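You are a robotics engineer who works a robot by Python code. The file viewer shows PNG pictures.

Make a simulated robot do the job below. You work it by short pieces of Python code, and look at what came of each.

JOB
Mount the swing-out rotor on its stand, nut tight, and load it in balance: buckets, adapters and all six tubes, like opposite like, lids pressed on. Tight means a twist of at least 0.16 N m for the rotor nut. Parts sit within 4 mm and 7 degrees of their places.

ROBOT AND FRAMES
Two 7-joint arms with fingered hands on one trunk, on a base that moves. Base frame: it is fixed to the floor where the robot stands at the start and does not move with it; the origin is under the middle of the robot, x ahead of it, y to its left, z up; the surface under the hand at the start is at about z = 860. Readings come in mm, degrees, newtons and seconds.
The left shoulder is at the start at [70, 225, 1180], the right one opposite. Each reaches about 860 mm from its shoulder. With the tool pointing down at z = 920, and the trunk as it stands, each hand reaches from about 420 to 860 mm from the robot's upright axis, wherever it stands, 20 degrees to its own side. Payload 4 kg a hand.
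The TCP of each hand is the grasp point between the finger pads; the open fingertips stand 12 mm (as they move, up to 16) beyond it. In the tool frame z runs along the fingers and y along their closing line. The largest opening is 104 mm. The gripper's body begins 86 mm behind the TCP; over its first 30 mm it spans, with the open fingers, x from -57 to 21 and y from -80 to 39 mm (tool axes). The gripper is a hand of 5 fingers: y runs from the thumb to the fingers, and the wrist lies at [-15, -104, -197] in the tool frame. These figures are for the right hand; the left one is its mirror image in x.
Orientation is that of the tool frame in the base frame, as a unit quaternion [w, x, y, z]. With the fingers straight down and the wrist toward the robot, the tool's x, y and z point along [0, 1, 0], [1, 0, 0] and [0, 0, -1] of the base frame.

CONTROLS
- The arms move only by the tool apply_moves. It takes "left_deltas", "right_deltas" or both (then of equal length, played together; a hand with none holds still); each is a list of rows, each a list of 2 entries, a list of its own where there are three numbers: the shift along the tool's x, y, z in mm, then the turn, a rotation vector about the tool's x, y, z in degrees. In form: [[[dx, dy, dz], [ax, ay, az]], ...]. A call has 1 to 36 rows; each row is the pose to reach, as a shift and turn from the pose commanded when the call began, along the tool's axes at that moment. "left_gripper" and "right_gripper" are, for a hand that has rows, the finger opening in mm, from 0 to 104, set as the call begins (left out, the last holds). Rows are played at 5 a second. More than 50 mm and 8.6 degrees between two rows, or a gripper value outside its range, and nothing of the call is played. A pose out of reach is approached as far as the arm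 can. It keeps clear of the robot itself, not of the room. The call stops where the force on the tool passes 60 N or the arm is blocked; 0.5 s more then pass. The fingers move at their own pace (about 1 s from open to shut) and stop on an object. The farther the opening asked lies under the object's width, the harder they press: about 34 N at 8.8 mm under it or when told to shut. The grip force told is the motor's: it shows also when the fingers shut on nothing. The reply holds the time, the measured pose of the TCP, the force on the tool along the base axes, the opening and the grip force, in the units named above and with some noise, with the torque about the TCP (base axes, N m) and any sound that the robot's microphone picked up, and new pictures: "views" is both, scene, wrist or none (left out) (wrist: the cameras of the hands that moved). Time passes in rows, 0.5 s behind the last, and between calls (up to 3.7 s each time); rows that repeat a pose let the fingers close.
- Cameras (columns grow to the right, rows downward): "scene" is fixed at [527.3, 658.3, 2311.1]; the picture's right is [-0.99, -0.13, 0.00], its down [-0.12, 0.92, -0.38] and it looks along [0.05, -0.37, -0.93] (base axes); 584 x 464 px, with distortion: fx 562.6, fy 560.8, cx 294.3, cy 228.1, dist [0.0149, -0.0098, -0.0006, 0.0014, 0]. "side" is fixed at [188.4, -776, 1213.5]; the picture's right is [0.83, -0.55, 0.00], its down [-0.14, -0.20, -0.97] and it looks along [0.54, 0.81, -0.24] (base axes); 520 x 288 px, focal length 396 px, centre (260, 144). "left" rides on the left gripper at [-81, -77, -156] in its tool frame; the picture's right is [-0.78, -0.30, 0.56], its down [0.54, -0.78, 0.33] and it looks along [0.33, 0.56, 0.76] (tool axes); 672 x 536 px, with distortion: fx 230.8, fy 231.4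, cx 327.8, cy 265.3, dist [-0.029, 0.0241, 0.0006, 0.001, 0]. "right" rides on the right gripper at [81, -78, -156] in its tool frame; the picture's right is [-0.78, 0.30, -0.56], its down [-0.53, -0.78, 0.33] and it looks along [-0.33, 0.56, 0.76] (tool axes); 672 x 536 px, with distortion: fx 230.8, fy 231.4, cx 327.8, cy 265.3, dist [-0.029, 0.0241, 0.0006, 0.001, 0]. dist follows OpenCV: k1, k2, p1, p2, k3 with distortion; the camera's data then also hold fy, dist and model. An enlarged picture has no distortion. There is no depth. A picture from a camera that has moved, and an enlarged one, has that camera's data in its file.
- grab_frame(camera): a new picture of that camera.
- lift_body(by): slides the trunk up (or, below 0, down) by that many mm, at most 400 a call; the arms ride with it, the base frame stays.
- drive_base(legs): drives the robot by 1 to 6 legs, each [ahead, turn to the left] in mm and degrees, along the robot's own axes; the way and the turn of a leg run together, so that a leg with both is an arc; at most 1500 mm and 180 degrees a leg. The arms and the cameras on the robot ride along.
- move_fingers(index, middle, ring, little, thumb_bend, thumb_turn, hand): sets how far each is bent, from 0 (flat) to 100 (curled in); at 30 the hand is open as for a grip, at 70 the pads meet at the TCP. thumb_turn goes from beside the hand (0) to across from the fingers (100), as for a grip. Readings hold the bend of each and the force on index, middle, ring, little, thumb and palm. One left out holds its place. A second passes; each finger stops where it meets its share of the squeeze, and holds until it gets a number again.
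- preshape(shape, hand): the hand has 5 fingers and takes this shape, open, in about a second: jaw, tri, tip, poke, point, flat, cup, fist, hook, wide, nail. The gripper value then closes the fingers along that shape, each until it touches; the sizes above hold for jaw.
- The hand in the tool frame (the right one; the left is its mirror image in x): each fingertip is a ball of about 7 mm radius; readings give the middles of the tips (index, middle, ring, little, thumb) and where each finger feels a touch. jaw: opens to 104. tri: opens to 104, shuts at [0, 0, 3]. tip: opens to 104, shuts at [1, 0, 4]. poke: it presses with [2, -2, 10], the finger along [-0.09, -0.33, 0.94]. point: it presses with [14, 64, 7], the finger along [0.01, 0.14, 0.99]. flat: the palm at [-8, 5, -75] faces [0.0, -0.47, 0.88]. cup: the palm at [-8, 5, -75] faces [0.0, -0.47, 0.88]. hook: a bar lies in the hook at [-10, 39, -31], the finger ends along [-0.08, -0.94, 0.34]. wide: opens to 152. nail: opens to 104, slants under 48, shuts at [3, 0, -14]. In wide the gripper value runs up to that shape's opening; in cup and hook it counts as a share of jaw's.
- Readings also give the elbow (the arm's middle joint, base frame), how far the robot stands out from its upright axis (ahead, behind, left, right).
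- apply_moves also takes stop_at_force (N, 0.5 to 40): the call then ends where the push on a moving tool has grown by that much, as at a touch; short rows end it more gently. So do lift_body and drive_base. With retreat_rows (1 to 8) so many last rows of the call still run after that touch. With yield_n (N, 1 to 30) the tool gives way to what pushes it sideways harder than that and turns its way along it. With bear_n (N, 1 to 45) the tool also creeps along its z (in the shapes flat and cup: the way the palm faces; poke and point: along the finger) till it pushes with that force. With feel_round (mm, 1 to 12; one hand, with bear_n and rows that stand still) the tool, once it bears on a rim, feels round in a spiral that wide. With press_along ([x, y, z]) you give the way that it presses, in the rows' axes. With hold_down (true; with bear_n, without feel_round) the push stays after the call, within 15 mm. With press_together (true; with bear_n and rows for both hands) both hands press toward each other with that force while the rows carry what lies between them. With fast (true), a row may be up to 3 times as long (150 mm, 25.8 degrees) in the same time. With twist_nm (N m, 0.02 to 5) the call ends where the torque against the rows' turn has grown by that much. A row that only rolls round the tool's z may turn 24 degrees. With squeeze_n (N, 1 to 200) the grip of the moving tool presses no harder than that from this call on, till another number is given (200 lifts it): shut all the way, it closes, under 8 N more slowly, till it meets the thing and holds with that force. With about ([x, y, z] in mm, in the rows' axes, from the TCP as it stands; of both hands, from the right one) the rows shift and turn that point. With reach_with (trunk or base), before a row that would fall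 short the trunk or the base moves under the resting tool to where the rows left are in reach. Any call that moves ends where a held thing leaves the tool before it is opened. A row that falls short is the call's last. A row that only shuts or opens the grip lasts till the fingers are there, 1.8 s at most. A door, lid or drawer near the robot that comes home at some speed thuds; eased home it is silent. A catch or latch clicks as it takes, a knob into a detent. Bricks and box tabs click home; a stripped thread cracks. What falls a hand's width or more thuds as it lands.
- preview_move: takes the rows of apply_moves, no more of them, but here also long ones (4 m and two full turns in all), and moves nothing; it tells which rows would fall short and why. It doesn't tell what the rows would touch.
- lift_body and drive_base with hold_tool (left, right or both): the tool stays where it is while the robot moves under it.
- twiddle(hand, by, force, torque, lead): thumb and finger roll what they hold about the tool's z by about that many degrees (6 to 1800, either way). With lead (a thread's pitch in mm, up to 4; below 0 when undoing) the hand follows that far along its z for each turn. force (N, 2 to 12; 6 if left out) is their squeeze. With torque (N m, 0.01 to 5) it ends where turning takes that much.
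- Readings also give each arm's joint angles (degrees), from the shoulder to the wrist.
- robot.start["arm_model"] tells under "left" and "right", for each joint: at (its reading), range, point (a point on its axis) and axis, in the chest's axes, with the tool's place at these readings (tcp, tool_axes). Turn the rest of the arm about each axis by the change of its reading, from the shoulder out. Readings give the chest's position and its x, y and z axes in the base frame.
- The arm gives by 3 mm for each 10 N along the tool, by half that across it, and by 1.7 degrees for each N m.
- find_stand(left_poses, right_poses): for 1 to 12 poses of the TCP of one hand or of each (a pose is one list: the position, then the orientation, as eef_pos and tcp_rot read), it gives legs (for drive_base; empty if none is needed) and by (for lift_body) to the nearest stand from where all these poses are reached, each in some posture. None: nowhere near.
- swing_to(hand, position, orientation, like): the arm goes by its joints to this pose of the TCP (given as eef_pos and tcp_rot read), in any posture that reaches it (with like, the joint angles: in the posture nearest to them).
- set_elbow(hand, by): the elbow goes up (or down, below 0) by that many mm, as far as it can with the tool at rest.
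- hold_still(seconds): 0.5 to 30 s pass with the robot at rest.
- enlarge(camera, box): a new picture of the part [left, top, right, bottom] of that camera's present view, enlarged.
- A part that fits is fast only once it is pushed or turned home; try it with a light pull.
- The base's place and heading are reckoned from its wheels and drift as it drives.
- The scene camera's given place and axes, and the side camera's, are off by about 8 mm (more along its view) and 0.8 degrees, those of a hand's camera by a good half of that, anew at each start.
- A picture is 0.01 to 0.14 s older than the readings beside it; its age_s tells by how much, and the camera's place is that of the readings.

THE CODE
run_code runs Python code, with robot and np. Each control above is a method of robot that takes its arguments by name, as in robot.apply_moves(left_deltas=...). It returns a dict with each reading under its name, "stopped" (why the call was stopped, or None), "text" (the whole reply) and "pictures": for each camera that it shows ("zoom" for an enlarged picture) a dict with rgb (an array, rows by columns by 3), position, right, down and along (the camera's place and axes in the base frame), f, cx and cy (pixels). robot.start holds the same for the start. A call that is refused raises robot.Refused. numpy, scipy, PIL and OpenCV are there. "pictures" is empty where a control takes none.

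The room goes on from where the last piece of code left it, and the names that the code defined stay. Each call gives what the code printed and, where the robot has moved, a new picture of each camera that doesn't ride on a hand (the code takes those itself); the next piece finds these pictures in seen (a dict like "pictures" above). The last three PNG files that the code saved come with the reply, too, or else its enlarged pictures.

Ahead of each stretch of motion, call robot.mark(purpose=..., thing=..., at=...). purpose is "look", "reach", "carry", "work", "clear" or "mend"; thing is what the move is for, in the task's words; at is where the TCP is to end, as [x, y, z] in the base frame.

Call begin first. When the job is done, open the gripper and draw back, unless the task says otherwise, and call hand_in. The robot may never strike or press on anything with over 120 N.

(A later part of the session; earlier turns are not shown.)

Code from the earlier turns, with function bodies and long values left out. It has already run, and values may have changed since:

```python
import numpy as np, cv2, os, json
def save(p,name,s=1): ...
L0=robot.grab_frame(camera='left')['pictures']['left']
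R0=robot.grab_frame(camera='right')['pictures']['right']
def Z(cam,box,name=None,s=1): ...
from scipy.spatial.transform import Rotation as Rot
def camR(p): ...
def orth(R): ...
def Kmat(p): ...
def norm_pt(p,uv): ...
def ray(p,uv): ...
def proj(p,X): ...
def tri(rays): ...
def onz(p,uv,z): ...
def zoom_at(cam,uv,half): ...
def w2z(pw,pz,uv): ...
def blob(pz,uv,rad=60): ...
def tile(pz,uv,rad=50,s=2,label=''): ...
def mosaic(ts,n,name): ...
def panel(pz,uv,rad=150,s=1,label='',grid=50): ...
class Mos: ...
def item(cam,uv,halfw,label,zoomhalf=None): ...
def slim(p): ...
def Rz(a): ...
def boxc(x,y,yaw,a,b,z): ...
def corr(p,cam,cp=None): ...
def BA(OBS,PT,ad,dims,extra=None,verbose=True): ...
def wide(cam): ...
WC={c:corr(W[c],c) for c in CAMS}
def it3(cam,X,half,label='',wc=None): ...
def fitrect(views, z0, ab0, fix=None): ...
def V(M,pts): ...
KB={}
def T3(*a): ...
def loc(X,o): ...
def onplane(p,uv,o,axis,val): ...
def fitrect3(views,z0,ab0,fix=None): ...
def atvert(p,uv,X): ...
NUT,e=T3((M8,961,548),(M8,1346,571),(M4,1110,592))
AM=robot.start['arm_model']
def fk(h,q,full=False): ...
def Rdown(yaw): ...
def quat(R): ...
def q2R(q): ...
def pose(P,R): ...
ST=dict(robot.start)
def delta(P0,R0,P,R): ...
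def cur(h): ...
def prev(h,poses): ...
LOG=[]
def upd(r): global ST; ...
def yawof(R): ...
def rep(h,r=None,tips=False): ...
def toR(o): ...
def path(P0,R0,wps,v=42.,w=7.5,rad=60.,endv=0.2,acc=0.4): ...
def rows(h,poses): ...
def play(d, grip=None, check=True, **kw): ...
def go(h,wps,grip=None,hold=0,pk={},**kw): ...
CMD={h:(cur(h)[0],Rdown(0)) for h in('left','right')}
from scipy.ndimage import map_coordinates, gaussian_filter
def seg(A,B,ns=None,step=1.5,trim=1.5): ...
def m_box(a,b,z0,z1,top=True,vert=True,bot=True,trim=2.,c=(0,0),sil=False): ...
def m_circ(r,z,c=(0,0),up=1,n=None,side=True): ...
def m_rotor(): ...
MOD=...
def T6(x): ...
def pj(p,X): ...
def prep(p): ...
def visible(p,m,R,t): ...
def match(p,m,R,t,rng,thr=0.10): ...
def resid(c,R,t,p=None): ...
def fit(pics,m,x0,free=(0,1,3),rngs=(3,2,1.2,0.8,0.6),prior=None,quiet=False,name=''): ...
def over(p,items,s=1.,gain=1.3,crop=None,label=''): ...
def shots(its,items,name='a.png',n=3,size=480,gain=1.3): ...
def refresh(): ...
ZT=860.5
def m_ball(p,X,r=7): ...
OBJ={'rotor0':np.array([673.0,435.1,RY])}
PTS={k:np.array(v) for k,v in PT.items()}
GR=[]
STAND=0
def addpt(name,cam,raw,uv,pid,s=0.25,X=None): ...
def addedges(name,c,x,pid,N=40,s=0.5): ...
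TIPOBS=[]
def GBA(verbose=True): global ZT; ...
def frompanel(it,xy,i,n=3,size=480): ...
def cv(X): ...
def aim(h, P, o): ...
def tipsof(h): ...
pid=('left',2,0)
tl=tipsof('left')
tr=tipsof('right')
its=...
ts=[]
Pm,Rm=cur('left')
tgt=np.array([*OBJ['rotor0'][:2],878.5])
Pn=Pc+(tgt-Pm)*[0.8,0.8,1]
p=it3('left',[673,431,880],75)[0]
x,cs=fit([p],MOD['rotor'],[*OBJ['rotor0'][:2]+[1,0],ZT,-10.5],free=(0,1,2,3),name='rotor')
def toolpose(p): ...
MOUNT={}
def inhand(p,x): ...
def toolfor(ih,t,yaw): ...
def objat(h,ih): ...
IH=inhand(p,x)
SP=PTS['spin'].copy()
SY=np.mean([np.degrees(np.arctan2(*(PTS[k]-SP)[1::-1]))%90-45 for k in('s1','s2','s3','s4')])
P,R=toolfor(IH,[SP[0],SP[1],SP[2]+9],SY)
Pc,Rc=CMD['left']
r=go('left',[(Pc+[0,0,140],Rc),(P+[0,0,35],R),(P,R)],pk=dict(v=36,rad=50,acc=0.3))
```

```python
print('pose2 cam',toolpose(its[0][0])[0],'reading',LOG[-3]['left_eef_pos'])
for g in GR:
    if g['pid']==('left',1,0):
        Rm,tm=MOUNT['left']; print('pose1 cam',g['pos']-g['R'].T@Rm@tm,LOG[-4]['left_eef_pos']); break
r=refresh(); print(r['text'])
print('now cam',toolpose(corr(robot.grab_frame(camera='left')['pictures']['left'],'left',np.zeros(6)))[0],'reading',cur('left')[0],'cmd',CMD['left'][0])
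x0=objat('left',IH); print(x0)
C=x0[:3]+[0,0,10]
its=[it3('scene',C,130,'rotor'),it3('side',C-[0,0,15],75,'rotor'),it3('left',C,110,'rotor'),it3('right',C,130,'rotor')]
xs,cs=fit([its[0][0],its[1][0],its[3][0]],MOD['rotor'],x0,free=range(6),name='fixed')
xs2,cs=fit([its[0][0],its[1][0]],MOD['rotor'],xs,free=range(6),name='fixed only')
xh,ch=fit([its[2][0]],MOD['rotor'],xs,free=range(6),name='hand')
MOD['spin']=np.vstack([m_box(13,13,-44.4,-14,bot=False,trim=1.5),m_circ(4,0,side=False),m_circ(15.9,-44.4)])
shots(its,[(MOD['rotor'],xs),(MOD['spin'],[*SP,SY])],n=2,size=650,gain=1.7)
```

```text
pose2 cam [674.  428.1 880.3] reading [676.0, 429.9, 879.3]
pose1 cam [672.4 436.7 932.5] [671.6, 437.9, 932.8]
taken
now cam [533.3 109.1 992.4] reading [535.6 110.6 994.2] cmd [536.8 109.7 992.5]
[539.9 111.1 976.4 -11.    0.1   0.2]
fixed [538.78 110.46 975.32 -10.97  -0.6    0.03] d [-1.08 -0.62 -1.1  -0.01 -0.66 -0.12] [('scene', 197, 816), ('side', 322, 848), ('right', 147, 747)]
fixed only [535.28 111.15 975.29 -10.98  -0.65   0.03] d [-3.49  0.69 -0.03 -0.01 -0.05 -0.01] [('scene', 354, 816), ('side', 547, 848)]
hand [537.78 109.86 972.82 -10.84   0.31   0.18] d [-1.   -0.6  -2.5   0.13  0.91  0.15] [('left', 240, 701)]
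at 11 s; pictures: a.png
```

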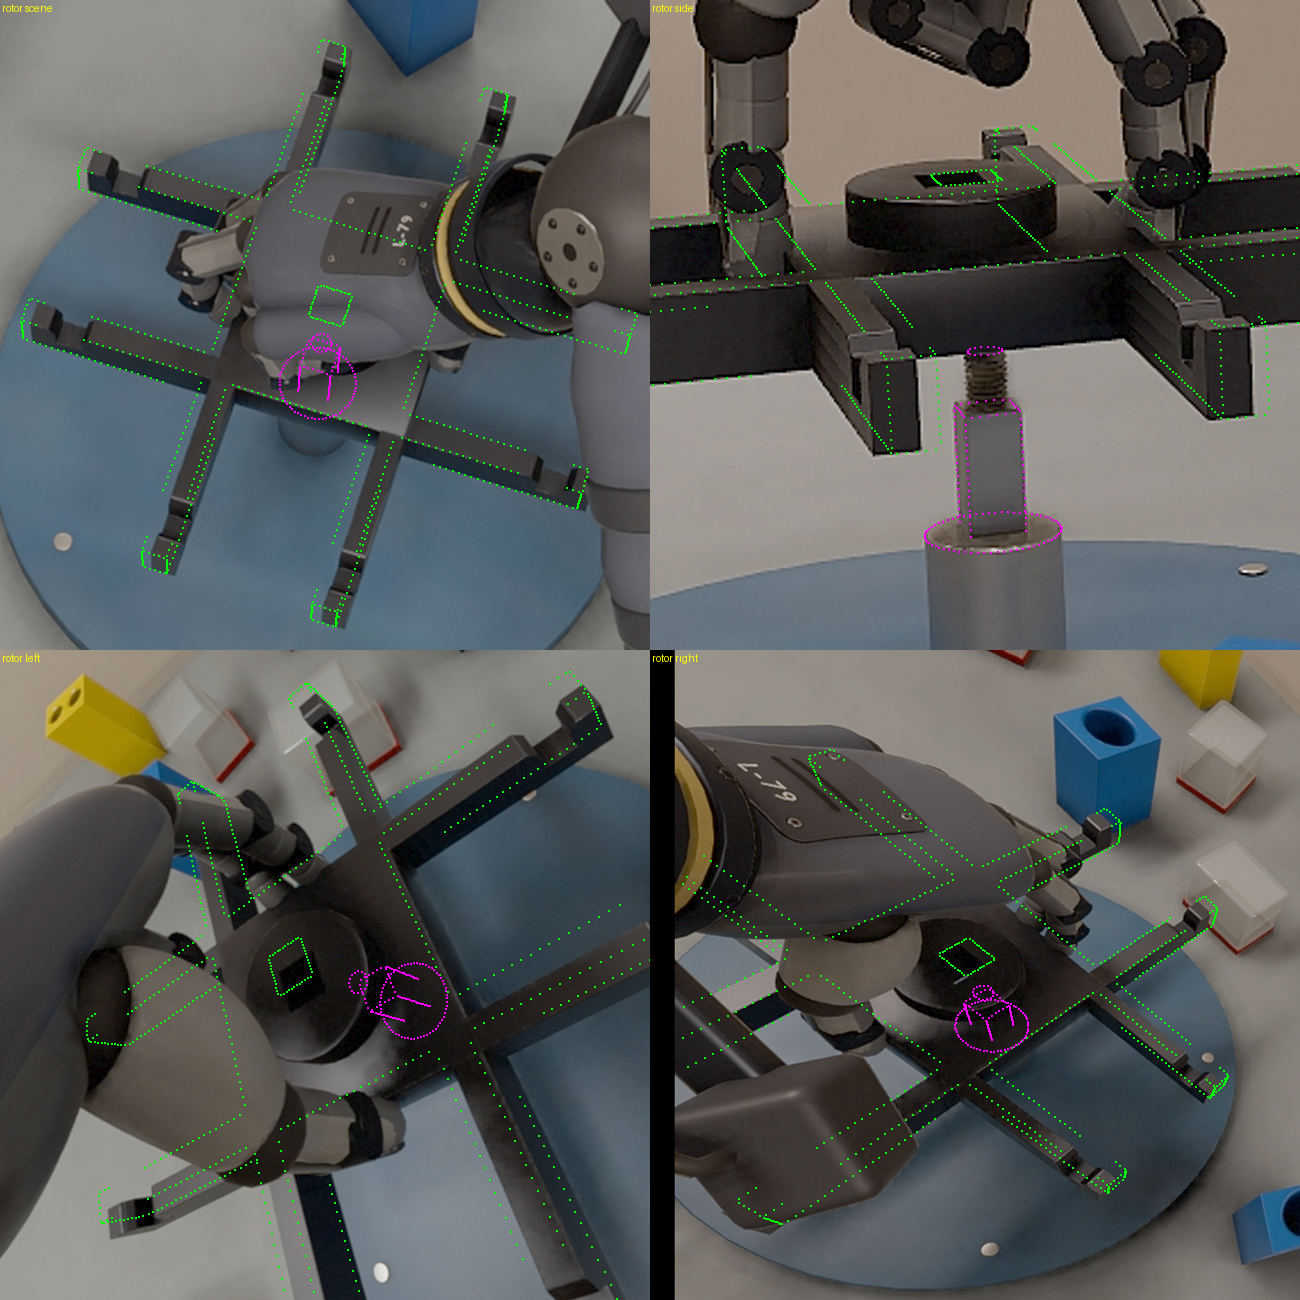

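```python
def gradmaps(p,sig_mm,sc):
    key=('G',round(sig_mm*sc,1))
    if key not in p:
        g=prep(p); gx=[np.gradient(a,axis=1) for a in g]; gy=[np.gradient(a,axis=0) for a in g]
        xx=sum(a*a for a in gx)/3; yy=sum(a*a for a in gy)/3; xy=sum(a*b for a,b in zip(gx,gy))/3
        mag=np.sqrt(xx+yy); w=np.minimum(np.maximum(mag-0.04,0)/0.2,1)/(xx+yy+1e-9); s=max(0.5,sig_mm*sc)
        p[key]=[gaussian_filter(a*w,s)*np.sqrt(s) for a in((xx-yy),2*xy)]
    return p[key]
def coarse(pics,m,x0,rx=8,rz=0,step=0.8,top=5):
    x0=np.array(list(x0)+[0]*(6-len(x0)),float); R,t=T6(x0)
    ax=np.arange(-rx,rx+.01,step); az=np.arange(-rz,rz+.01,step) if rz else [0]
    G=np.array(np.meshgrid(ax,ax,az,indexing='ij')).reshape(3,-1).T; S=np.zeros(len(G))
    for p in pics:
        vis,uv,n,sc=visible(p,m,R,t); i=np.nonzero(vis)[0]
        if len(i)==0: continue
        i=i[::max(1,len(i)//250)]; A,B=gradmaps(p,0.4,float(np.median(sc[i]))); X=m[i,:3]@R.T+t; n=n[i]; c2=n[:,0]**2-n[:,1]**2; s2=2*n[:,0]*n[:,1]
        u,_=pj(p,(X[None]+G[:,None]).reshape(-1,3)); u=np.clip(u.round().astype(int),0,[A.shape[1]-1,A.shape[0]-1]).reshape(len(G),-1,2)
        S+=np.maximum(A[u[...,1],u[...,0]]*c2+B[u[...,1],u[...,0]]*s2,0).mean(1)
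    out=[]
    for k in np.argsort(-S):
        if all(np.linalg.norm(G[k]-o)>2 for o in out): out.append(G[k])
        if len(out)>=top: break
    return [x0+np.r_[o,0,0,0] for o in out]
def score(cs,x): return sum(float(np.sum(c['w']*np.exp(-0.5*(resid(c,*T6(x))/0.25)**2))) for c in cs)
def gfit(pics,m,x0,free=(0,1,3),rx=8,rz=0,name='',top=4,prior=None,var=[[0,0,0]]):
    x0=np.array(list(x0)+[0]*(6-len(x0)),float); res=[]
    for v in var:
        for xc in coarse(pics,m,x0+np.r_[0,0,0,v],rx,rz,top=top):
            x,cs=fit(pics,m,xc,free,rngs=(2,1.2,0.8,0.6),quiet=True,prior=prior); res.append((score(cs,x),x,cs))
    res.sort(key=lambda t:-t[0]); s,x,cs=res[0]; alt=[round(r[0]) for r in res[1:] if np.linalg.norm(r[1][:3]-x[:3])>1][:1]
    with np.printoptions(precision=2):
        print(name,x,'d',(x-x0)[list(free)],'score',round(s),'alt',alt,[(c['p']['cam'],int((np.abs(resid(c,*T6(x)))<0.35).sum()),c['nvis']) for c in cs])
    return x,cs
xs,cs=gfit([its[0][0],its[1][0]],MOD['rotor'],x0,free=range(6),rz=3,name='fixed')
xr,cs=gfit([its[3][0]],MOD['rotor'],xs,free=range(6),rz=3,name='right')
xh,ch=gfit([its[2][0]],MOD['rotor'],xs,free=range(6),rz=5,name='hand')
xp,_=gfit([its[1][0]],MOD['spin'],[*SP,SY],free=(0,1,2),rx=2,name='spin side')
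shots(its,[(MOD['rotor'],xs),(MOD['spin'],[*SP,SY])],n=2,size=650,gain=1.7)
```

```text
fixed [535.28 111.15 975.29 -10.98  -0.65   0.03] d [-4.58  0.07 -1.13 -0.01 -0.71 -0.13] score 753 alt [] [('scene', 354, 816), ('side', 547, 848)]
right [533.89 112.01 974.94 -10.86   0.73  -0.12] d [-1.4   0.86 -0.35  0.11  1.38 -0.15] score 260 alt [] [('right', 328, 731)]
hand [533.21 110.43 973.38 -10.87  -0.21   0.08] d [-2.07 -0.71 -1.92  0.11  0.43  0.05] score 306 alt [] [('left', 376, 689)]
spin side [533.31  90.99 972.14 -10.77   0.     0.  ] d [ -7.8  -19.19   6.45] score 89 alt [] [('side', 110, 160)]
at 11 s; pictures: a.png
```

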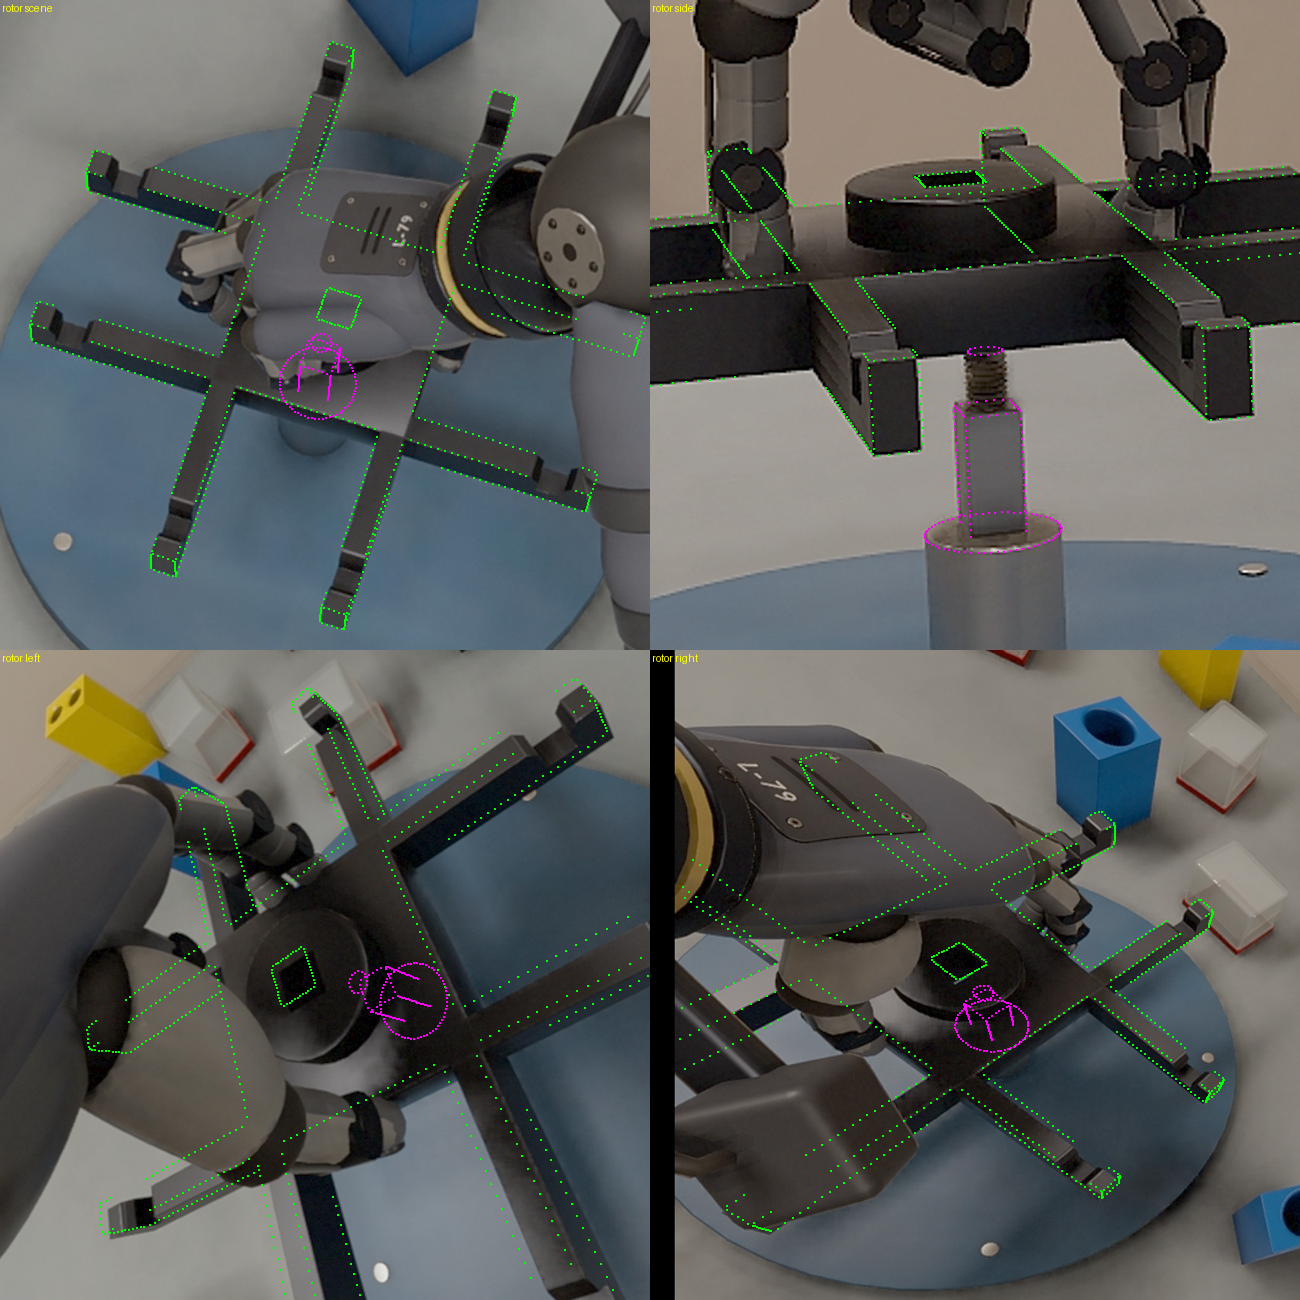

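```python
def moved(h,xo,xt):
    xo=np.array(list(xo)+[0]*(6-len(xo)),float); xt=np.array(list(xt)+[0]*(6-len(xt)),float)
    Ro,to=T6(xo); Rt,tt=T6(xt); D=Rt@Ro.T; Pc,Rc=CMD[h]; return D@(Pc-to)+tt,D@Rc
A=moved('left',xs,[SP[0],SP[1],SP[2]+5,SY]); B=moved('left',xs,[SP[0],SP[1],SP[2]-10,SY])
r=go('left',[A,B],pk=dict(v=10,rad=3),stop_at_force=6)
refresh()
x0=np.array([SP[0],SP[1],SP[2]-10,SY,0,0]); C=x0[:3]+[0,0,10]
its=[it3('scene',C,130,'rotor'),it3('side',C,110,'rotor'),it3('left',C+[0,0,15],30,'rotor'),it3('side',C-[0,0,15],35,'rotor')]
xs,cs=gfit([its[0][0],its[1][0]],MOD['rotor'],x0,free=range(6),rx=4,rz=2,name='fixed')
shots(its,[(MOD['rotor'],xs),(MOD['spin'],[*SP,SY])],n=2,size=500,gain=1.7)
```

```text
t=12.1 left pos [543.7 110.6 971.5] yaw -10.14 z-axis tilt [-0.25  0.84] | meas-cmd [ 1.08  2.06 -1.33] [-0.03  0.05  0.17]
   F [0.1, 0.2, -9.4] M [-0.01, 0.02, 0.0] w 73.5 gf 33.7 ff [16.8, 14.9, 0.0, 0.1, 31.8, 0.1] q [ 53.  29. -45. 114.  36. -98.  44.] elbow [ 313.  376. 1016.] chest z 1180.4
   * left_touch : [[-8.9, 41.0, 4.1], [9.0, 40.9, 3.2], None, None, [-0.3, -38.6, 3.9]]
   * left joints allow a turn about the tool's z of : [210.0, -140.0]
fixed [543.48 111.26 954.03 -10.48  -0.18  -0.08] d [ 2.38  1.08 -1.66  0.29 -0.18 -0.08] score 728 alt [489] [('scene', 371, 816), ('side', 523, 848)]
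at 12 s; pictures: scene, side, a.png
```

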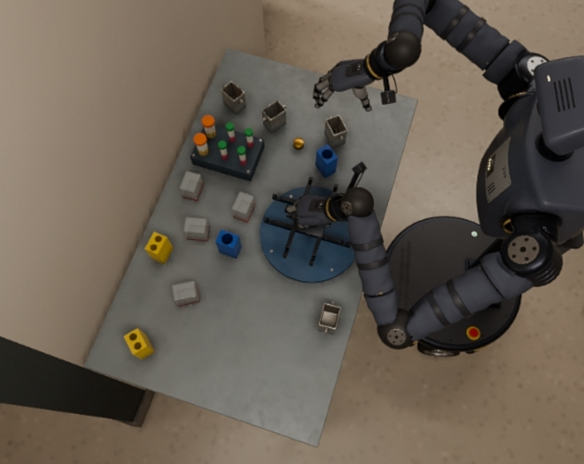

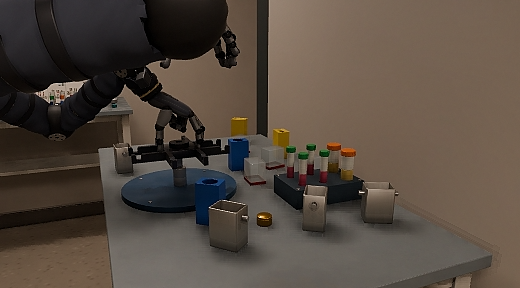

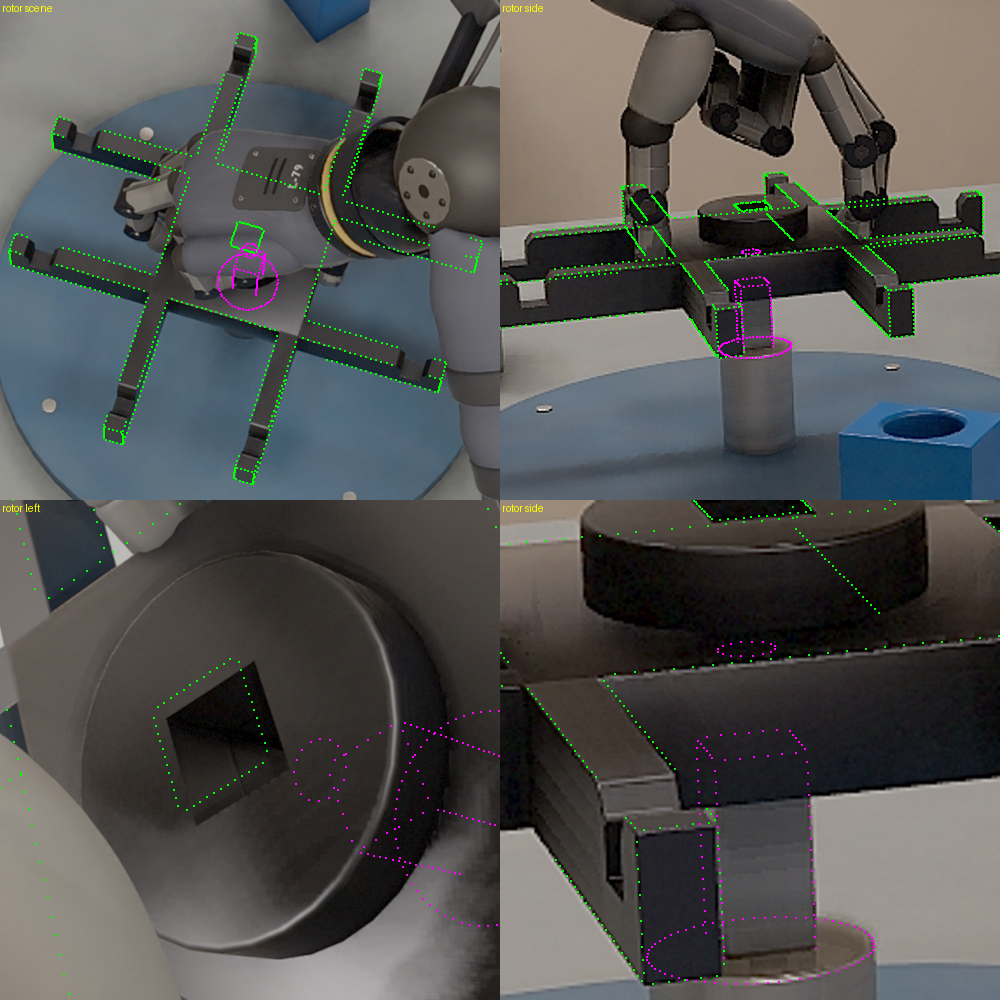

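```python
def both(h):
    c=toolpose(corr(robot.grab_frame(camera=h)['pictures'][h],h,np.zeros(6)))[0]; print('   cam-cmd',c-CMD[h][0],'read-cmd',cur(h)[0]-CMD[h][0])
both('left')
A=moved('left',xs,[SP[0],SP[1],xs[2],xs[3],xs[4],xs[5]])
r=play({'left':[A,A]}); rep('left',r); both('left')
C=xs[:3]+[0,0,10]
its=[it3('scene',C,130,'rotor'),it3('side',C,110,'rotor')]
xs,cs=gfit([its[0][0],its[1][0]],MOD['rotor'],[SP[0],SP[1],xs[2],SY],free=range(6),rx=4,rz=2,name='fixed')
shots(its,[(MOD['rotor'],xs),(MOD['spin'],[*SP,SY])],n=2,size=300,gain=1.7)
```

```text
cam-cmd [-0.8  0.3 -0.3] read-cmd [ 1.1  2.1 -1.3]
t=12.7 left pos [540.8 110.2 973.5] yaw -10.14 z-axis tilt [-0.25  0.84] | meas-cmd [0.56 2.74 0.67] [-0.03  0.05  0.17]
   F [-0.7, -0.2, -9.2] M [0.03, -0.06, -0.04] w 73.5 gf 34.0 ff [16.9, 14.8, 0.1, 0.1, 32.3, 0.0] q [ 53.  29. -46. 115.  36. -99.  44.] elbow [ 313.  376. 1016.] chest z 1180.4
   * left_touch : [[-8.2, 40.9, 4.1], [9.5, 40.8, 3.4], None, None, [-0.8, -38.4, 1.9]]
   * left joints allow a turn about the tool's z of : [210.0, -120.0]
   cam-cmd [-1.5  1.6  0.6] read-cmd [0.6 2.7 0.7]
fixed [540.94 110.09 954.82 -10.45  -0.15  -0.11] d [-0.17 -0.09  0.79  0.32 -0.15 -0.11] score 716 alt [] [('scene', 375, 816), ('side', 519, 848)]
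at 13 s; pictures: scene, side, a.png
```

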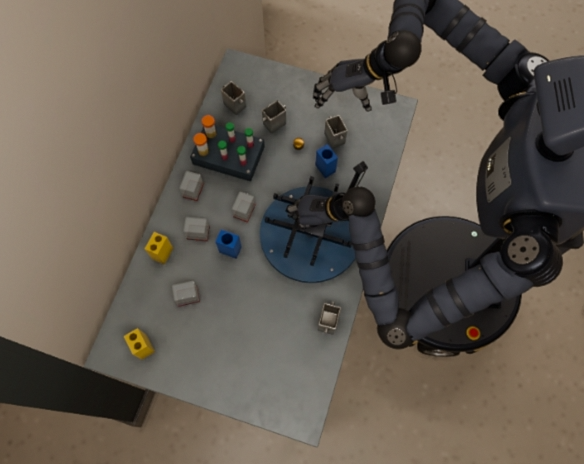

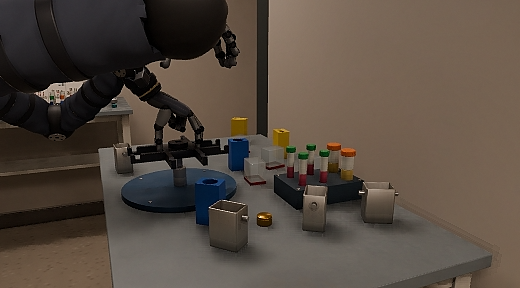

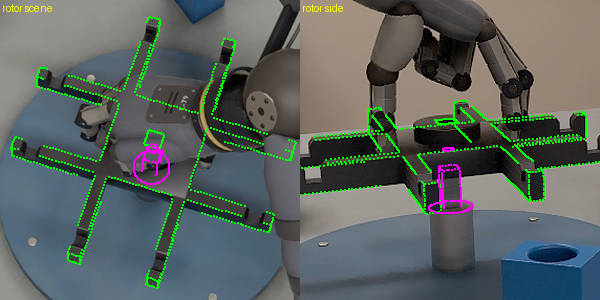

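```python
Pc,Rc=CMD['left']; dz=xs[2]-(SP[2]-44.4); print(dz)
ps=[(Pc+[0.1,0.1,-d],Rc) for d in (2,4.5,8,13,18,23,28,31.5,dz+0.5,dz+2)]
r=play({'left':ps},stop_at_force=8); rep('left',r)
C=np.array([SP[0],SP[1],935])
its=[it3('scene',C,130,'rotor'),it3('side',C,110,'rotor')]
xs,cs=gfit([its[0][0],its[1][0]],MOD['rotor'],[SP[0],SP[1],cur('left')[0][2]-18.3,SY],free=range(6),rx=3,rz=3,name='fixed')
shots(its,[(MOD['rotor'],xs),(MOD['spin'],[*SP,SY])],n=2,size=450,gain=1.7)
```

```text
33.53422950456843
t=14.9 left pos [539.9 108.4 939.6] yaw -10.14 z-axis tilt [0.07 0.81] | meas-cmd [-0.44  0.84  2.3 ] [-0.06 -0.27  0.17]
   F [1.4, 3.4, -2.6] M [0.04, 0.11, 0.0] w 70.7 gf 34.0 ff [17.1, 15.5, 0.0, 0.0, 31.7, 0.0] q [ 49.  30. -47. 114.  33. -94.  44.] elbow [ 303.  381. 1000.] chest z 1180.5
   * left_touch : [[-8.6, 40.7, 3.6], [9.0, 40.5, 4.6], None, None, [1.3, -39.0, 3.1]]
   * left joints allow a turn about the tool's z of : [210.0, -120.0]
fixed [540.83 110.12 922.15 -11.41  -0.1   -0.04] d [-0.27 -0.06  0.85 -0.64 -0.1  -0.04] score 670 alt [561] [('scene', 363, 816), ('side', 471, 848)]
at 15 s; pictures: scene, side, a.png
```

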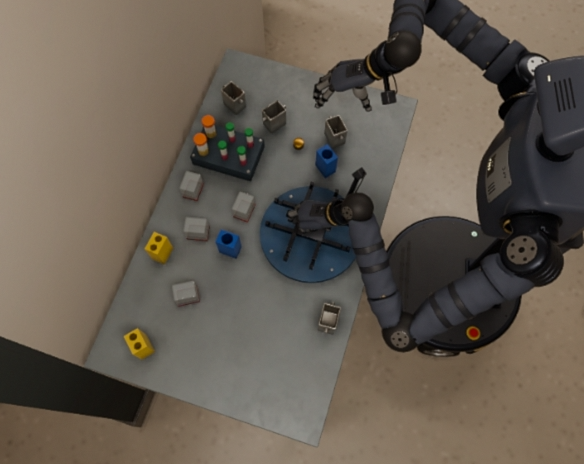

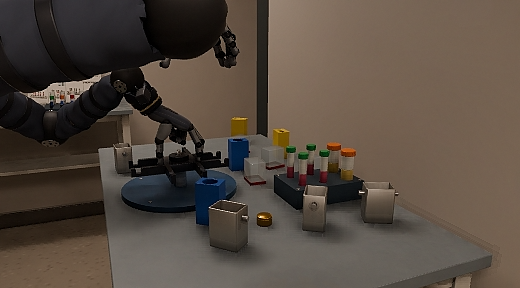

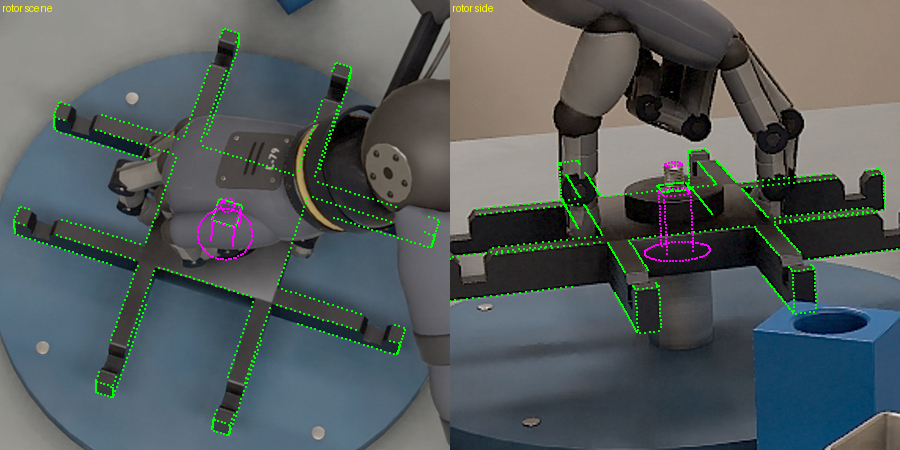

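```python
def cvo(v):
    X,th=cv([v[0],v[1],860.5]); return np.array([X[0],X[1],v[2]+th])
for k in KB: print(k,cvo(KB[k]))
K4=cvo(KB['K4'])
robot.mark(purpose='clear',thing='swing-out rotor',at=[467,348,1010])
Pc,Rc=CMD['left']; Pc=Pc+[0,0,2]
ps=[(Pc,Rc)]*2+path(Pc,Rc,[(Pc+[0,0,95],Rc),([*K4[:2],1010],K4[2]-90)],rad=45)
r=play({'left':ps},{'left':100}); rep('left',r)
refresh()
its=[it3('scene',C,130,'rotor'),it3('side',C,110,'rotor'),it3('left',C,130,'rotor'),it3('side',[SP[0],SP[1],950],28,'rotor')]
xs,cs=gfit([its[0][0],its[1][0]],MOD['rotor'],[SP[0],SP[1],921.5,SY],free=range(6),rx=2,rz=2,name='fixed')
shots(its,[(MOD['rotor'],xs),(MOD['spin'],[*SP,SY])],n=2,size=500,gain=1.7)
```

```text
K1 [ 505.5 -198.9  -59.3]
K4 [467.5 348.3  82.1]
K2 [ 687.5 -225.7   44.2]
K3 [ 815.5 -274.3  -37.3]
t=18.4 left pos [ 467.2  350.7 1012.4] yaw -7.70 z-axis tilt [0. 0.] | meas-cmd [-0.31  2.42  2.4 ] [0.   0.   0.15]
   F [0.8, -0.3, 0.3] M [-0.02, 0.01, 0.0] w 95.8 gf 0.1 ff [0.0, 0.0, 0.0, 0.0, 0.1, 0.0] q [ 25.  78. -13. 124.  70. -74.  30.] elbow [ 117.  547. 1124.] chest z 1180.4
   * left joints allow a turn about the tool's z of : [200.0, -140.0]
fixed [540.82 110.05 922.1  -11.36  -0.04  -0.03] d [-0.29 -0.12  0.6  -0.59 -0.04 -0.03] score 813 alt [] [('scene', 490, 816), ('side', 508, 848)]
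at 18 s; pictures: scene, side, a.png
```

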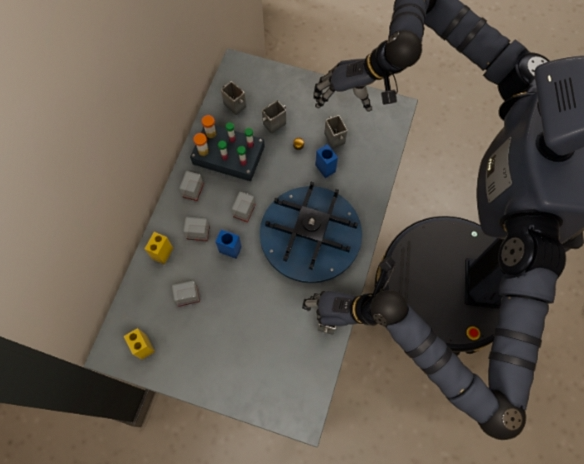

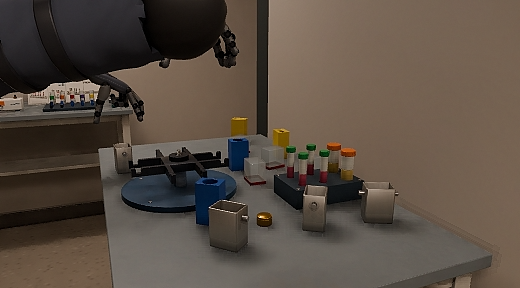

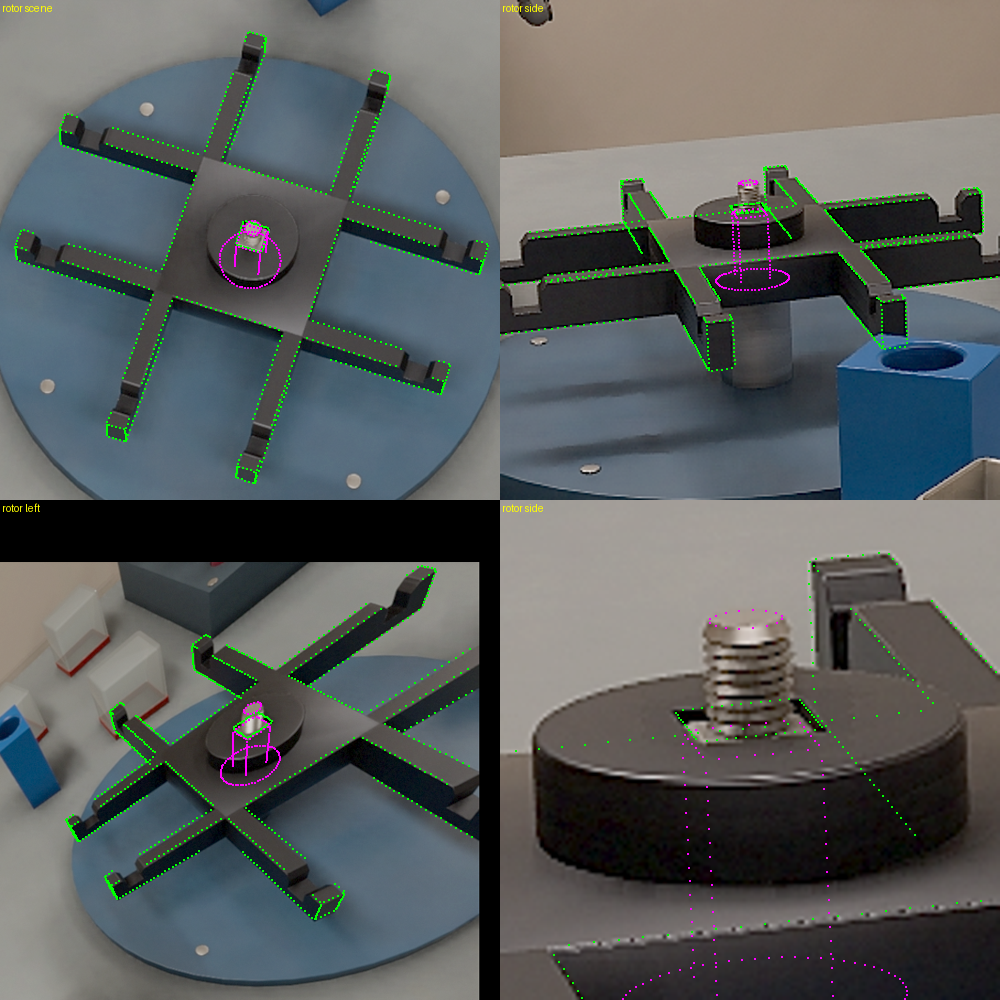

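```python
ROT=xs.copy()
def prevc(h,poses):
    r=robot.preview_move(**{h+'_deltas':rows(h,[(np.array(P,float),toR(o)) for P,o in poses])}); return r['text'].split('\n')[0]
NT,_=cv(NUT); print(NT)
S=[SP[0],SP[1],972]
for y0 in (0,30,50):
  for y1 in (40,60,75,90):
    print(y0,y1,prevc('right',[([*NT[:2],877],y0),([*NT[:2],1010],y0),([*SP[:2],1010],y1),(S,y1)])[:130])
print(prevc('right',[([*NT[:2],877],20),([*NT[:2],1010],20),([*SP[:2],1010],40)]+[(S,y) for y in range(40,-200,-15)]))
```

```text
[ 607.8 -163.   881.4]
0 40 every row is in reach
0 60 every row is in reach
0 75 right hand would fall short: row 3, 4 (row 3: joint 7 at its end (1 is at the shoulder); short by 42.0 mm and 11.0 degrees; anothe
0 90 right hand would fall short: row 3, 4 (row 3: joint 7 at its end (1 is at the shoulder); short by 94.0 mm and 31.0 degrees; anothe
30 40 every row is in reach
30 60 every row is in reach
30 75 right hand would fall short: row 3, 4 (row 3: joint 7 at its end (1 is at the shoulder); short by 103.0 mm and 17.0 degrees; anoth
30 90 right hand would fall short: row 3, 4 (row 3: joint 7 at its end (1 is at the shoulder); short by 179.0 mm and 38.0 degrees; anoth
50 40 right hand would fall short: row 1, 2, 3 (row 1: joint 7 at its end (1 is at the shoulder); short by 35.0 mm and 6.0 degrees; anot
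50 60 right hand would fall short: row 1, 2, 3 (row 1: joint 7 at its end (1 is at the shoulder); short by 35.0 mm and 6.0 degrees; anot
50 75 right hand would fall short: row 1, 2, 3, 4 (row 1: joint 7 at its end (1 is at the shoulder); short by 35.0 mm and 6.0 degrees; a
50 90 right hand would fall short: row 1, 2, 3, 4 (row 1: joint 7 at its end (1 is at the shoulder); short by 35.0 mm and 6.0 degrees; a
right hand would fall short: row 12, 13, 14, 15, 16, 17, 18, 19 (row 12: the arm would meet the robot's body; short by 0.0 mm and 12.0 degrees; no clear posture reaches the last pose from here; it does with the base 100.0 mm ahead and 0.0 to the left; it does with the tool turned by [-3.0, -30.0, 0.0] degrees about the base axes; with reach_with the robot looks for a place from which the rows are in reach)
at 18 s; pictures: scene, side
```

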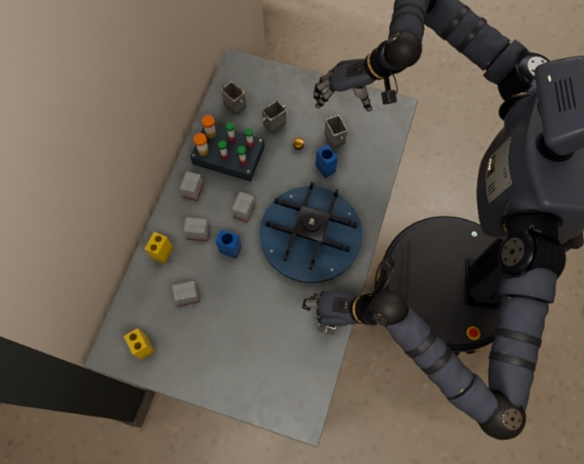

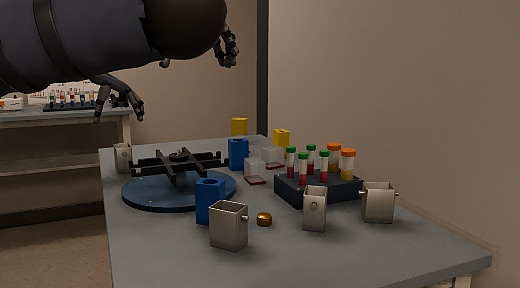

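```python
def chest(): return np.array(ST['chest position'],float),np.array(ST['chest axes'],float).T
def ik(h,P,R,q0,ch=None,wq=1e-3,it=60,qref=None):
    c,Rc=ch or chest(); P=Rc.T@(np.array(P,float)-c); R=Rc.T@R; q=np.array(q0,float); lim=np.array(AM[h]['range'])
    for _ in range(it):
        p,T,pts,axs=fk(h,q,True); e=np.r_[P-p,200*Rot.from_matrix(R@T.T).as_rotvec()]
        J=np.vstack([np.cross(axs,p-pts).T,200*axs.T])*np.pi/180
        Ji=J.T@np.linalg.inv(J@J.T+0.02*np.eye(6)); dq=Ji@e
        if qref is not None: dq+=(np.eye(7)-Ji@J)@(qref-q)*0.3
        dq*=min(1,15/max(1e-9,np.abs(dq).max())); q=np.clip(q+dq,lim[:,0],lim[:,1])
        if np.linalg.norm(e)<0.05 and (qref is None or np.abs(dq).max()<0.05): break
    return q,np.linalg.norm(e)
q0=np.array(ST['right_joint angles']); c,Rc_=chest()
rng_=np.random.default_rng(0)
for P,y in (([608,-163,1020],40),([608,-163,1060],70),([608,-163,1000],0),([608,-163,1000],70)):
    sols=[]
    for k in range(40):
        lim=np.array(AM['right']['range']); q,e=ik('right',P,Rdown(y),lim[:,0]+rng_.random(7)*(lim[:,1]-lim[:,0]))
        if e<0.5 and q[5]<0:
            pth=[fk('right',q0+t*(q-q0),True) for t in np.linspace(0,1,21)]; X=np.array([p[0] for p in pth])+c; d=X[-1]-X[0]; d/=np.linalg.norm(d)
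            dev=np.linalg.norm(np.cross(X-X[0],d),axis=1).max(); sols.append((dev,q,X[:,2].min(),pth[-1][2][3]+c))
    sols.sort(key=lambda s:s[0]); print(P,y,len(sols))
    for s in sols[:3]+sols[-2:]: print('  ',round(s[0]),s[1].round(),round(s[2]),s[3].round())
```

```text
[608, -163, 1020] 40 4
   189 [ 128.   35. -141.   93.  125.  -28.   -4.] 1020 [ 301. -403. 1338.]
   311 [  50.    9.   -7.   93.   35. -107.  -18.] 1020 [ 333. -277.  986.]
   382 [-57. 142.  47.  93. 115. -33.   1.] 1020 [ 302. -419. 1316.]
   382 [-57. 142.  47.  93. 115. -33.   1.] 1020 [ 302. -419. 1316.]
   394 [-66. 137.  62.  93. 103. -41.   6.] 1020 [ 305. -439. 1275.]
[608, -163, 1060] 70 8
   258 [ 111.   40. -111.   78.  132.  -58.  -44.] 1060 [ 319. -425. 1269.]
   323 [ 72.  33. -43.  78.  86. -91. -32.] 1060 [ 347. -392. 1105.]
   323 [ 72.  32. -42.  78.  85. -91. -32.] 1060 [ 347. -391. 1104.]
   503 [-65. 141.  62.  78. 138. -55. -47.] 1060 [ 317. -419. 1287.]
   504 [-65. 141.  63.  78. 137. -55. -46.] 1060 [ 318. -420. 1284.]
[608, -163, 1000] 0 13
   188 [ 111.   39. -115.  102.   68.  -59.   71.] 1000 [ 323. -421. 1267.]
   225 [ 65.  35. -52. 102.  43. -92.  49.] 1000 [ 329. -402. 1072.]
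   227 [ 63.  34. -50. 102.  41. -93.  47.] 1000 [ 328. -397. 1064.]
   342 [-57. 147.  48. 102.  74. -48.  76.] 1000 [ 318. -393. 1323.]
   342 [-57. 147.  48. 102.  74. -48.  76.] 1000 [ 318. -393. 1323.]
[608, -163, 1000] 70 5
   226 [ 118.   34. -135.   80.  153.  -44.  -59.] 1000 [ 325. -401. 1299.]
   281 [ 72.  38. -57.  80.  93. -77. -35.] 1000 [ 330. -418. 1109.]
   284 [ 71.  38. -55.  80.  91. -79. -35.] 1000 [ 331. -415. 1102.]
   288 [ 69.  37. -51.  80.  89. -81. -35.] 1000 [ 331. -410. 1093.]
   482 [-66. 143.  53.  80. 144. -46. -53.] 1000 [ 325. -412. 1281.]
at 18 s; pictures: none, as the robot has not moved
```

```python
robot.mark(purpose='reach',thing='rotor nut',at=[608,-163,877])
r=upd(robot.preshape(shape='tri',hand='right'))
P=np.array([NT[0],NT[1],1010.]); R=Rdown(5)
q,e=ik('right',P,R,[105,38,-105,102,63,-65,66]); print(q,e)
try:
    r=upd(robot.swing_to(hand='right',position=[float(v) for v in P],orientation=quat(R),like=[float(v) for v in q])); CMD['right']=(P,R); rep('right',r,True); both('right')
except robot.Refused as ex: print('refused',ex)
```

```text
[ 104.4   42.5 -104.6  101.4   67.3  -62.6   61.8] 0.01293378467082251
t=23.9 right pos [ 607.5 -163.  1009.3] yaw 4.94 z-axis tilt [0. 0.] | meas-cmd [-0.34 -0.04 -0.7 ] [ 0.    0.   -0.06]
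   F [0.3, -0.1, -0.5] M [0.02, 0.01, 0.02] w 102.0 gf 0.1 ff [0.0, 0.0, 0.0, 0.0, 0.0, 0.1] q [ 101.   43. -100.  101.   66.  -65.   60.] elbow [ 320. -437. 1224.] chest z 1178.6
   tips [[8.7, 57.8, 3.5], [-9.8, 58.5, 4.5], [-24.8, -6.3, -55.3], [-37.1, -8.0, -60.7], [0.1, -59.3, 1.8]]
   cam-cmd [ 1.4  0.2 -1.3] read-cmd [-0.3 -0.  -0.7]
at 24 s; pictures: scene, side
```

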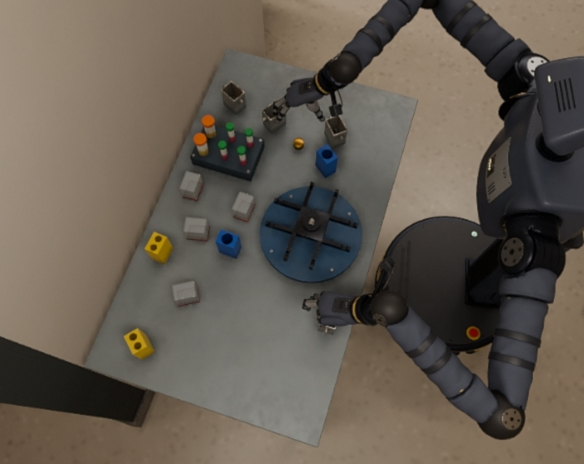

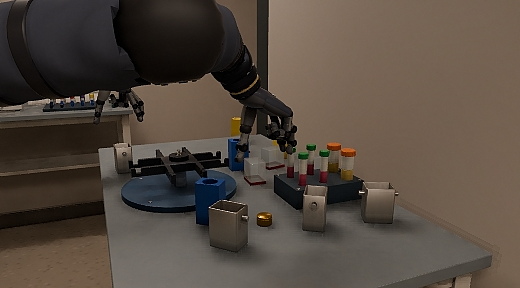

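```python
import inspect
src_prior=[1.0,1.0,1.0,.08,.08,.08]
# widen the per-picture pose noise of the hand cameras
GBA.__code__=GBA.__code__.replace(co_consts=tuple(c.replace(co_consts=tuple((1.0,1.0,1.0,.08,.08,.08) if k==(.4,.4,.4,.05,.05,.05) else k for k in c.co_consts)) if hasattr(c,'co_consts') else c for c in GBA.__code__.co_consts))
print([k for c in GBA.__code__.co_consts if hasattr(c,'co_consts') for k in c.co_consts if isinstance(k,tuple) and len(k)==6])
NP={'left':3,'right':1}
def inview(w,X,m=14):
    X=np.array(X,float); d=(X-w['position']); z=d@w['along']
    if z<60 or np.linalg.norm(d)/z>2.0: return False
    u,v=proj(w,X)[0]; return m<u<672-m and m<v<536-m
def screw(h,k):
    X=PTS[k]; w=WC[h]
    if not inview(w,X,8): return None
    p,uv,rad,_=it3(h,X,9)
    if not(10<uv[0]<662 and 10<uv[1]<528): return None
    sc=p['f']/((X-p['position'])@p['along']); m=m_circ(3.6,0,side=False,n=40)
    b=blob(p,uv,int(min(140,10*sc)))
    Xb=onz(p,b,X[2]); x,cs=fit([p],m,[*Xb,0],free=(0,1),rngs=(0.8,0.5),quiet=True)
    if not cs: return None
    good=(np.abs(resid(cs[0],*T6(x)))<0.4).sum()
    return p,b,good,Xb-X
STATIC={k:'B' for k in('B1','B2','Y1','Y2')}
def landmarks(h,add=True,screws=('s1','s2','s3','s4','r1','r2','r3'),objs=None,show=True,maxd=5):
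    refresh(); pid=(h,NP[h],STAND); NP[h]+=1; ts=[]
    for k in screws:
        s=screw(h,k)
        if s is None: continue
        p,b,good,d=s; ok=good>=22 and np.linalg.norm(d)<maxd
        ts.append(tile(p,b,70,1,f'{k} {good} {"ok" if ok else "no"}')); print(k,good,d[:2],ok,end='; ')
        if ok and add: addpt(k,h,p['raw'],b,pid,0.25)
    print()
    for k in (STATIC if objs is None else objs):
        X=np.array([*OBJ[k][:2],ZT+45])
        if not inview(WC[h],X,30): continue
        it=it3(h,X,60,k); x,cs=gfit([it[0]],MOD['B'],[*OBJ[k][:2],ZT,OBJ[k][2]],free=(0,1,2,3),rx=4,top=2,name=k,prior=[3,3,1,1,1,1])
        ok=cs and (np.abs(resid(cs[0],*T6(x)))<0.35).sum()>0.55*cs[0]['nvis']
        ts.append(over(it[0],[(MOD['B'],x)],140/(2*it[2]),1.3,(it[1],it[2]),k+(' ok' if ok else ' no')).resize((140,140)))
        if ok and add: addedges(k,cs[0],x,pid,30,0.7)
    if show and ts: mosaic(ts,len(ts),'lm.png')
    return pid
landmarks('right'); landmarks('left'); GBA()
refresh(); NT,_=cv(NUT); print(NT)
def m_cyl(r,z0,z1,p,x,top=True,bot=True):
    # silhouette lines and rims of an upright cylinder, for camera p
    R,t=T6(list(x)+[0]*(6-len(x))); v=R.T@(p['position']-t); d=np.hypot(v[0],v[1]); a0=np.arctan2(v[1],v[0]); da=np.arccos(min(1,r/d)); out=[]
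    for s in(1,-1):
        c=r*np.array([np.cos(a0+s*da),np.sin(a0+s*da)]); out.append(seg([*c,z0],[*c,z1],trim=1,step=1))
    if top: out.append(m_circ(r,z1))
    if bot: out.append(m_circ(r,z0,up=-1))
    return np.vstack(out)
MOD['nut']=np.vstack([m_circ(15.8,0,up=-1),m_circ(15.5,18.3)])
its=[it3(c,NT-[0,0,8],28,'nut') for c in('right','scene','side')]
for it in its[:2]: xn,_=gfit([it[0]],MOD['nut'],[*NT[:2],ZT,0],free=(0,1),rx=4,name='nut')
shots(its,[(MOD['nut'],[*NT[:2],ZT,0])],size=350)
```

```text
[(1.0, 1.0, 1.0, 0.08, 0.08, 0.08)]
s1 40 [-0.6 -0.1] True; r1 40 [-1.4  0.5] True; r2 40 [-1.6 -0.1] True; r3 20 [5.2 5.2] False; 
B1 [752.78 184.5  859.47 165.93   0.     0.  ] d [ 0.57  1.48 -2.2  -0.55] score 213 alt [] [('right', 238, 242)]
B2 [522.2  -95.1  861.21 130.94   0.     0.  ] d [-0.06  0.47 -0.46 -0.16] score 102 alt [] [('right', 104, 104)]
s1 9 [ 0.4 -5.4] False; s3 14 [5.4 3.6] False; s4 40 [-0.8  1.5] True; 
B1 [752.84 183.95 859.73 166.31   0.     0.  ] d [ 0.63  0.92 -1.94 -0.16] score 222 alt [] [('left', 233, 235)]
Y1 [931.11 218.77 860.74  73.98   0.     0.  ] d [-0.84  1.01 -0.93  0.1 ] score 292 alt [] [('left', 316, 321)]
Y2 [926.87 471.66 860.47 128.62   0.     0.  ] d [-0.07  0.87 -1.2  -0.53] score 261 alt [] [('left', 318, 321)]
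scene [ 4.83 -1.03  0.47 -0.96  0.3   0.2 ] [3.04 2.62 2.19 0.07 0.09 0.13]
side [-1.17 -0.79  4.45  0.14  0.19 -0.18] [2.96 1.89 2.27 0.02 0.14 0.05]
left [ 3.57 -2.2   0.41  0.19  0.15  0.23] [1.91 1.94 2.19 0.1  0.07 0.11]
right [-1.78 -1.56 -1.32 -0.3  -0.   -0.14] [1.92 1.97 2.19 0.11 0.1  0.12]
spin [541.65 111.58 965.38] [2.08 1.94 1.89] ZT 861.31 rms 0.44
('left', 0, 0) [ 0.74 -0.11 -0.27 -0.03  0.07  0.03]
('left', 1, 0) [-0.84  0.41  0.07  0.04 -0.09 -0.  ]
('left', 2, 0) [ 0.05  0.44 -0.83  0.01  0.02 -0.08]
('left', 3, 0) [ 0.13 -1.04  0.88 -0.03 -0.01  0.02]
('right', 0, 0) [-0.06  0.29 -0.53  0.01  0.04 -0.  ]
('right', 1, 0) [ 0.1  -0.01  0.52 -0.02 -0.03 -0.  ]
[ 608.7 -161.5  881. ]
nut [ 608.86 -160.14  861.31    0.      0.      0.  ] d [0.2  1.37] score 55 alt [40] [('right', 65, 92)]
nut [ 609.56 -160.76  861.31    0.      0.      0.  ] d [0.9  0.75] score 58 alt [32] [('scene', 66, 96)]
at 24 s; pictures: lm.png, a.png
```

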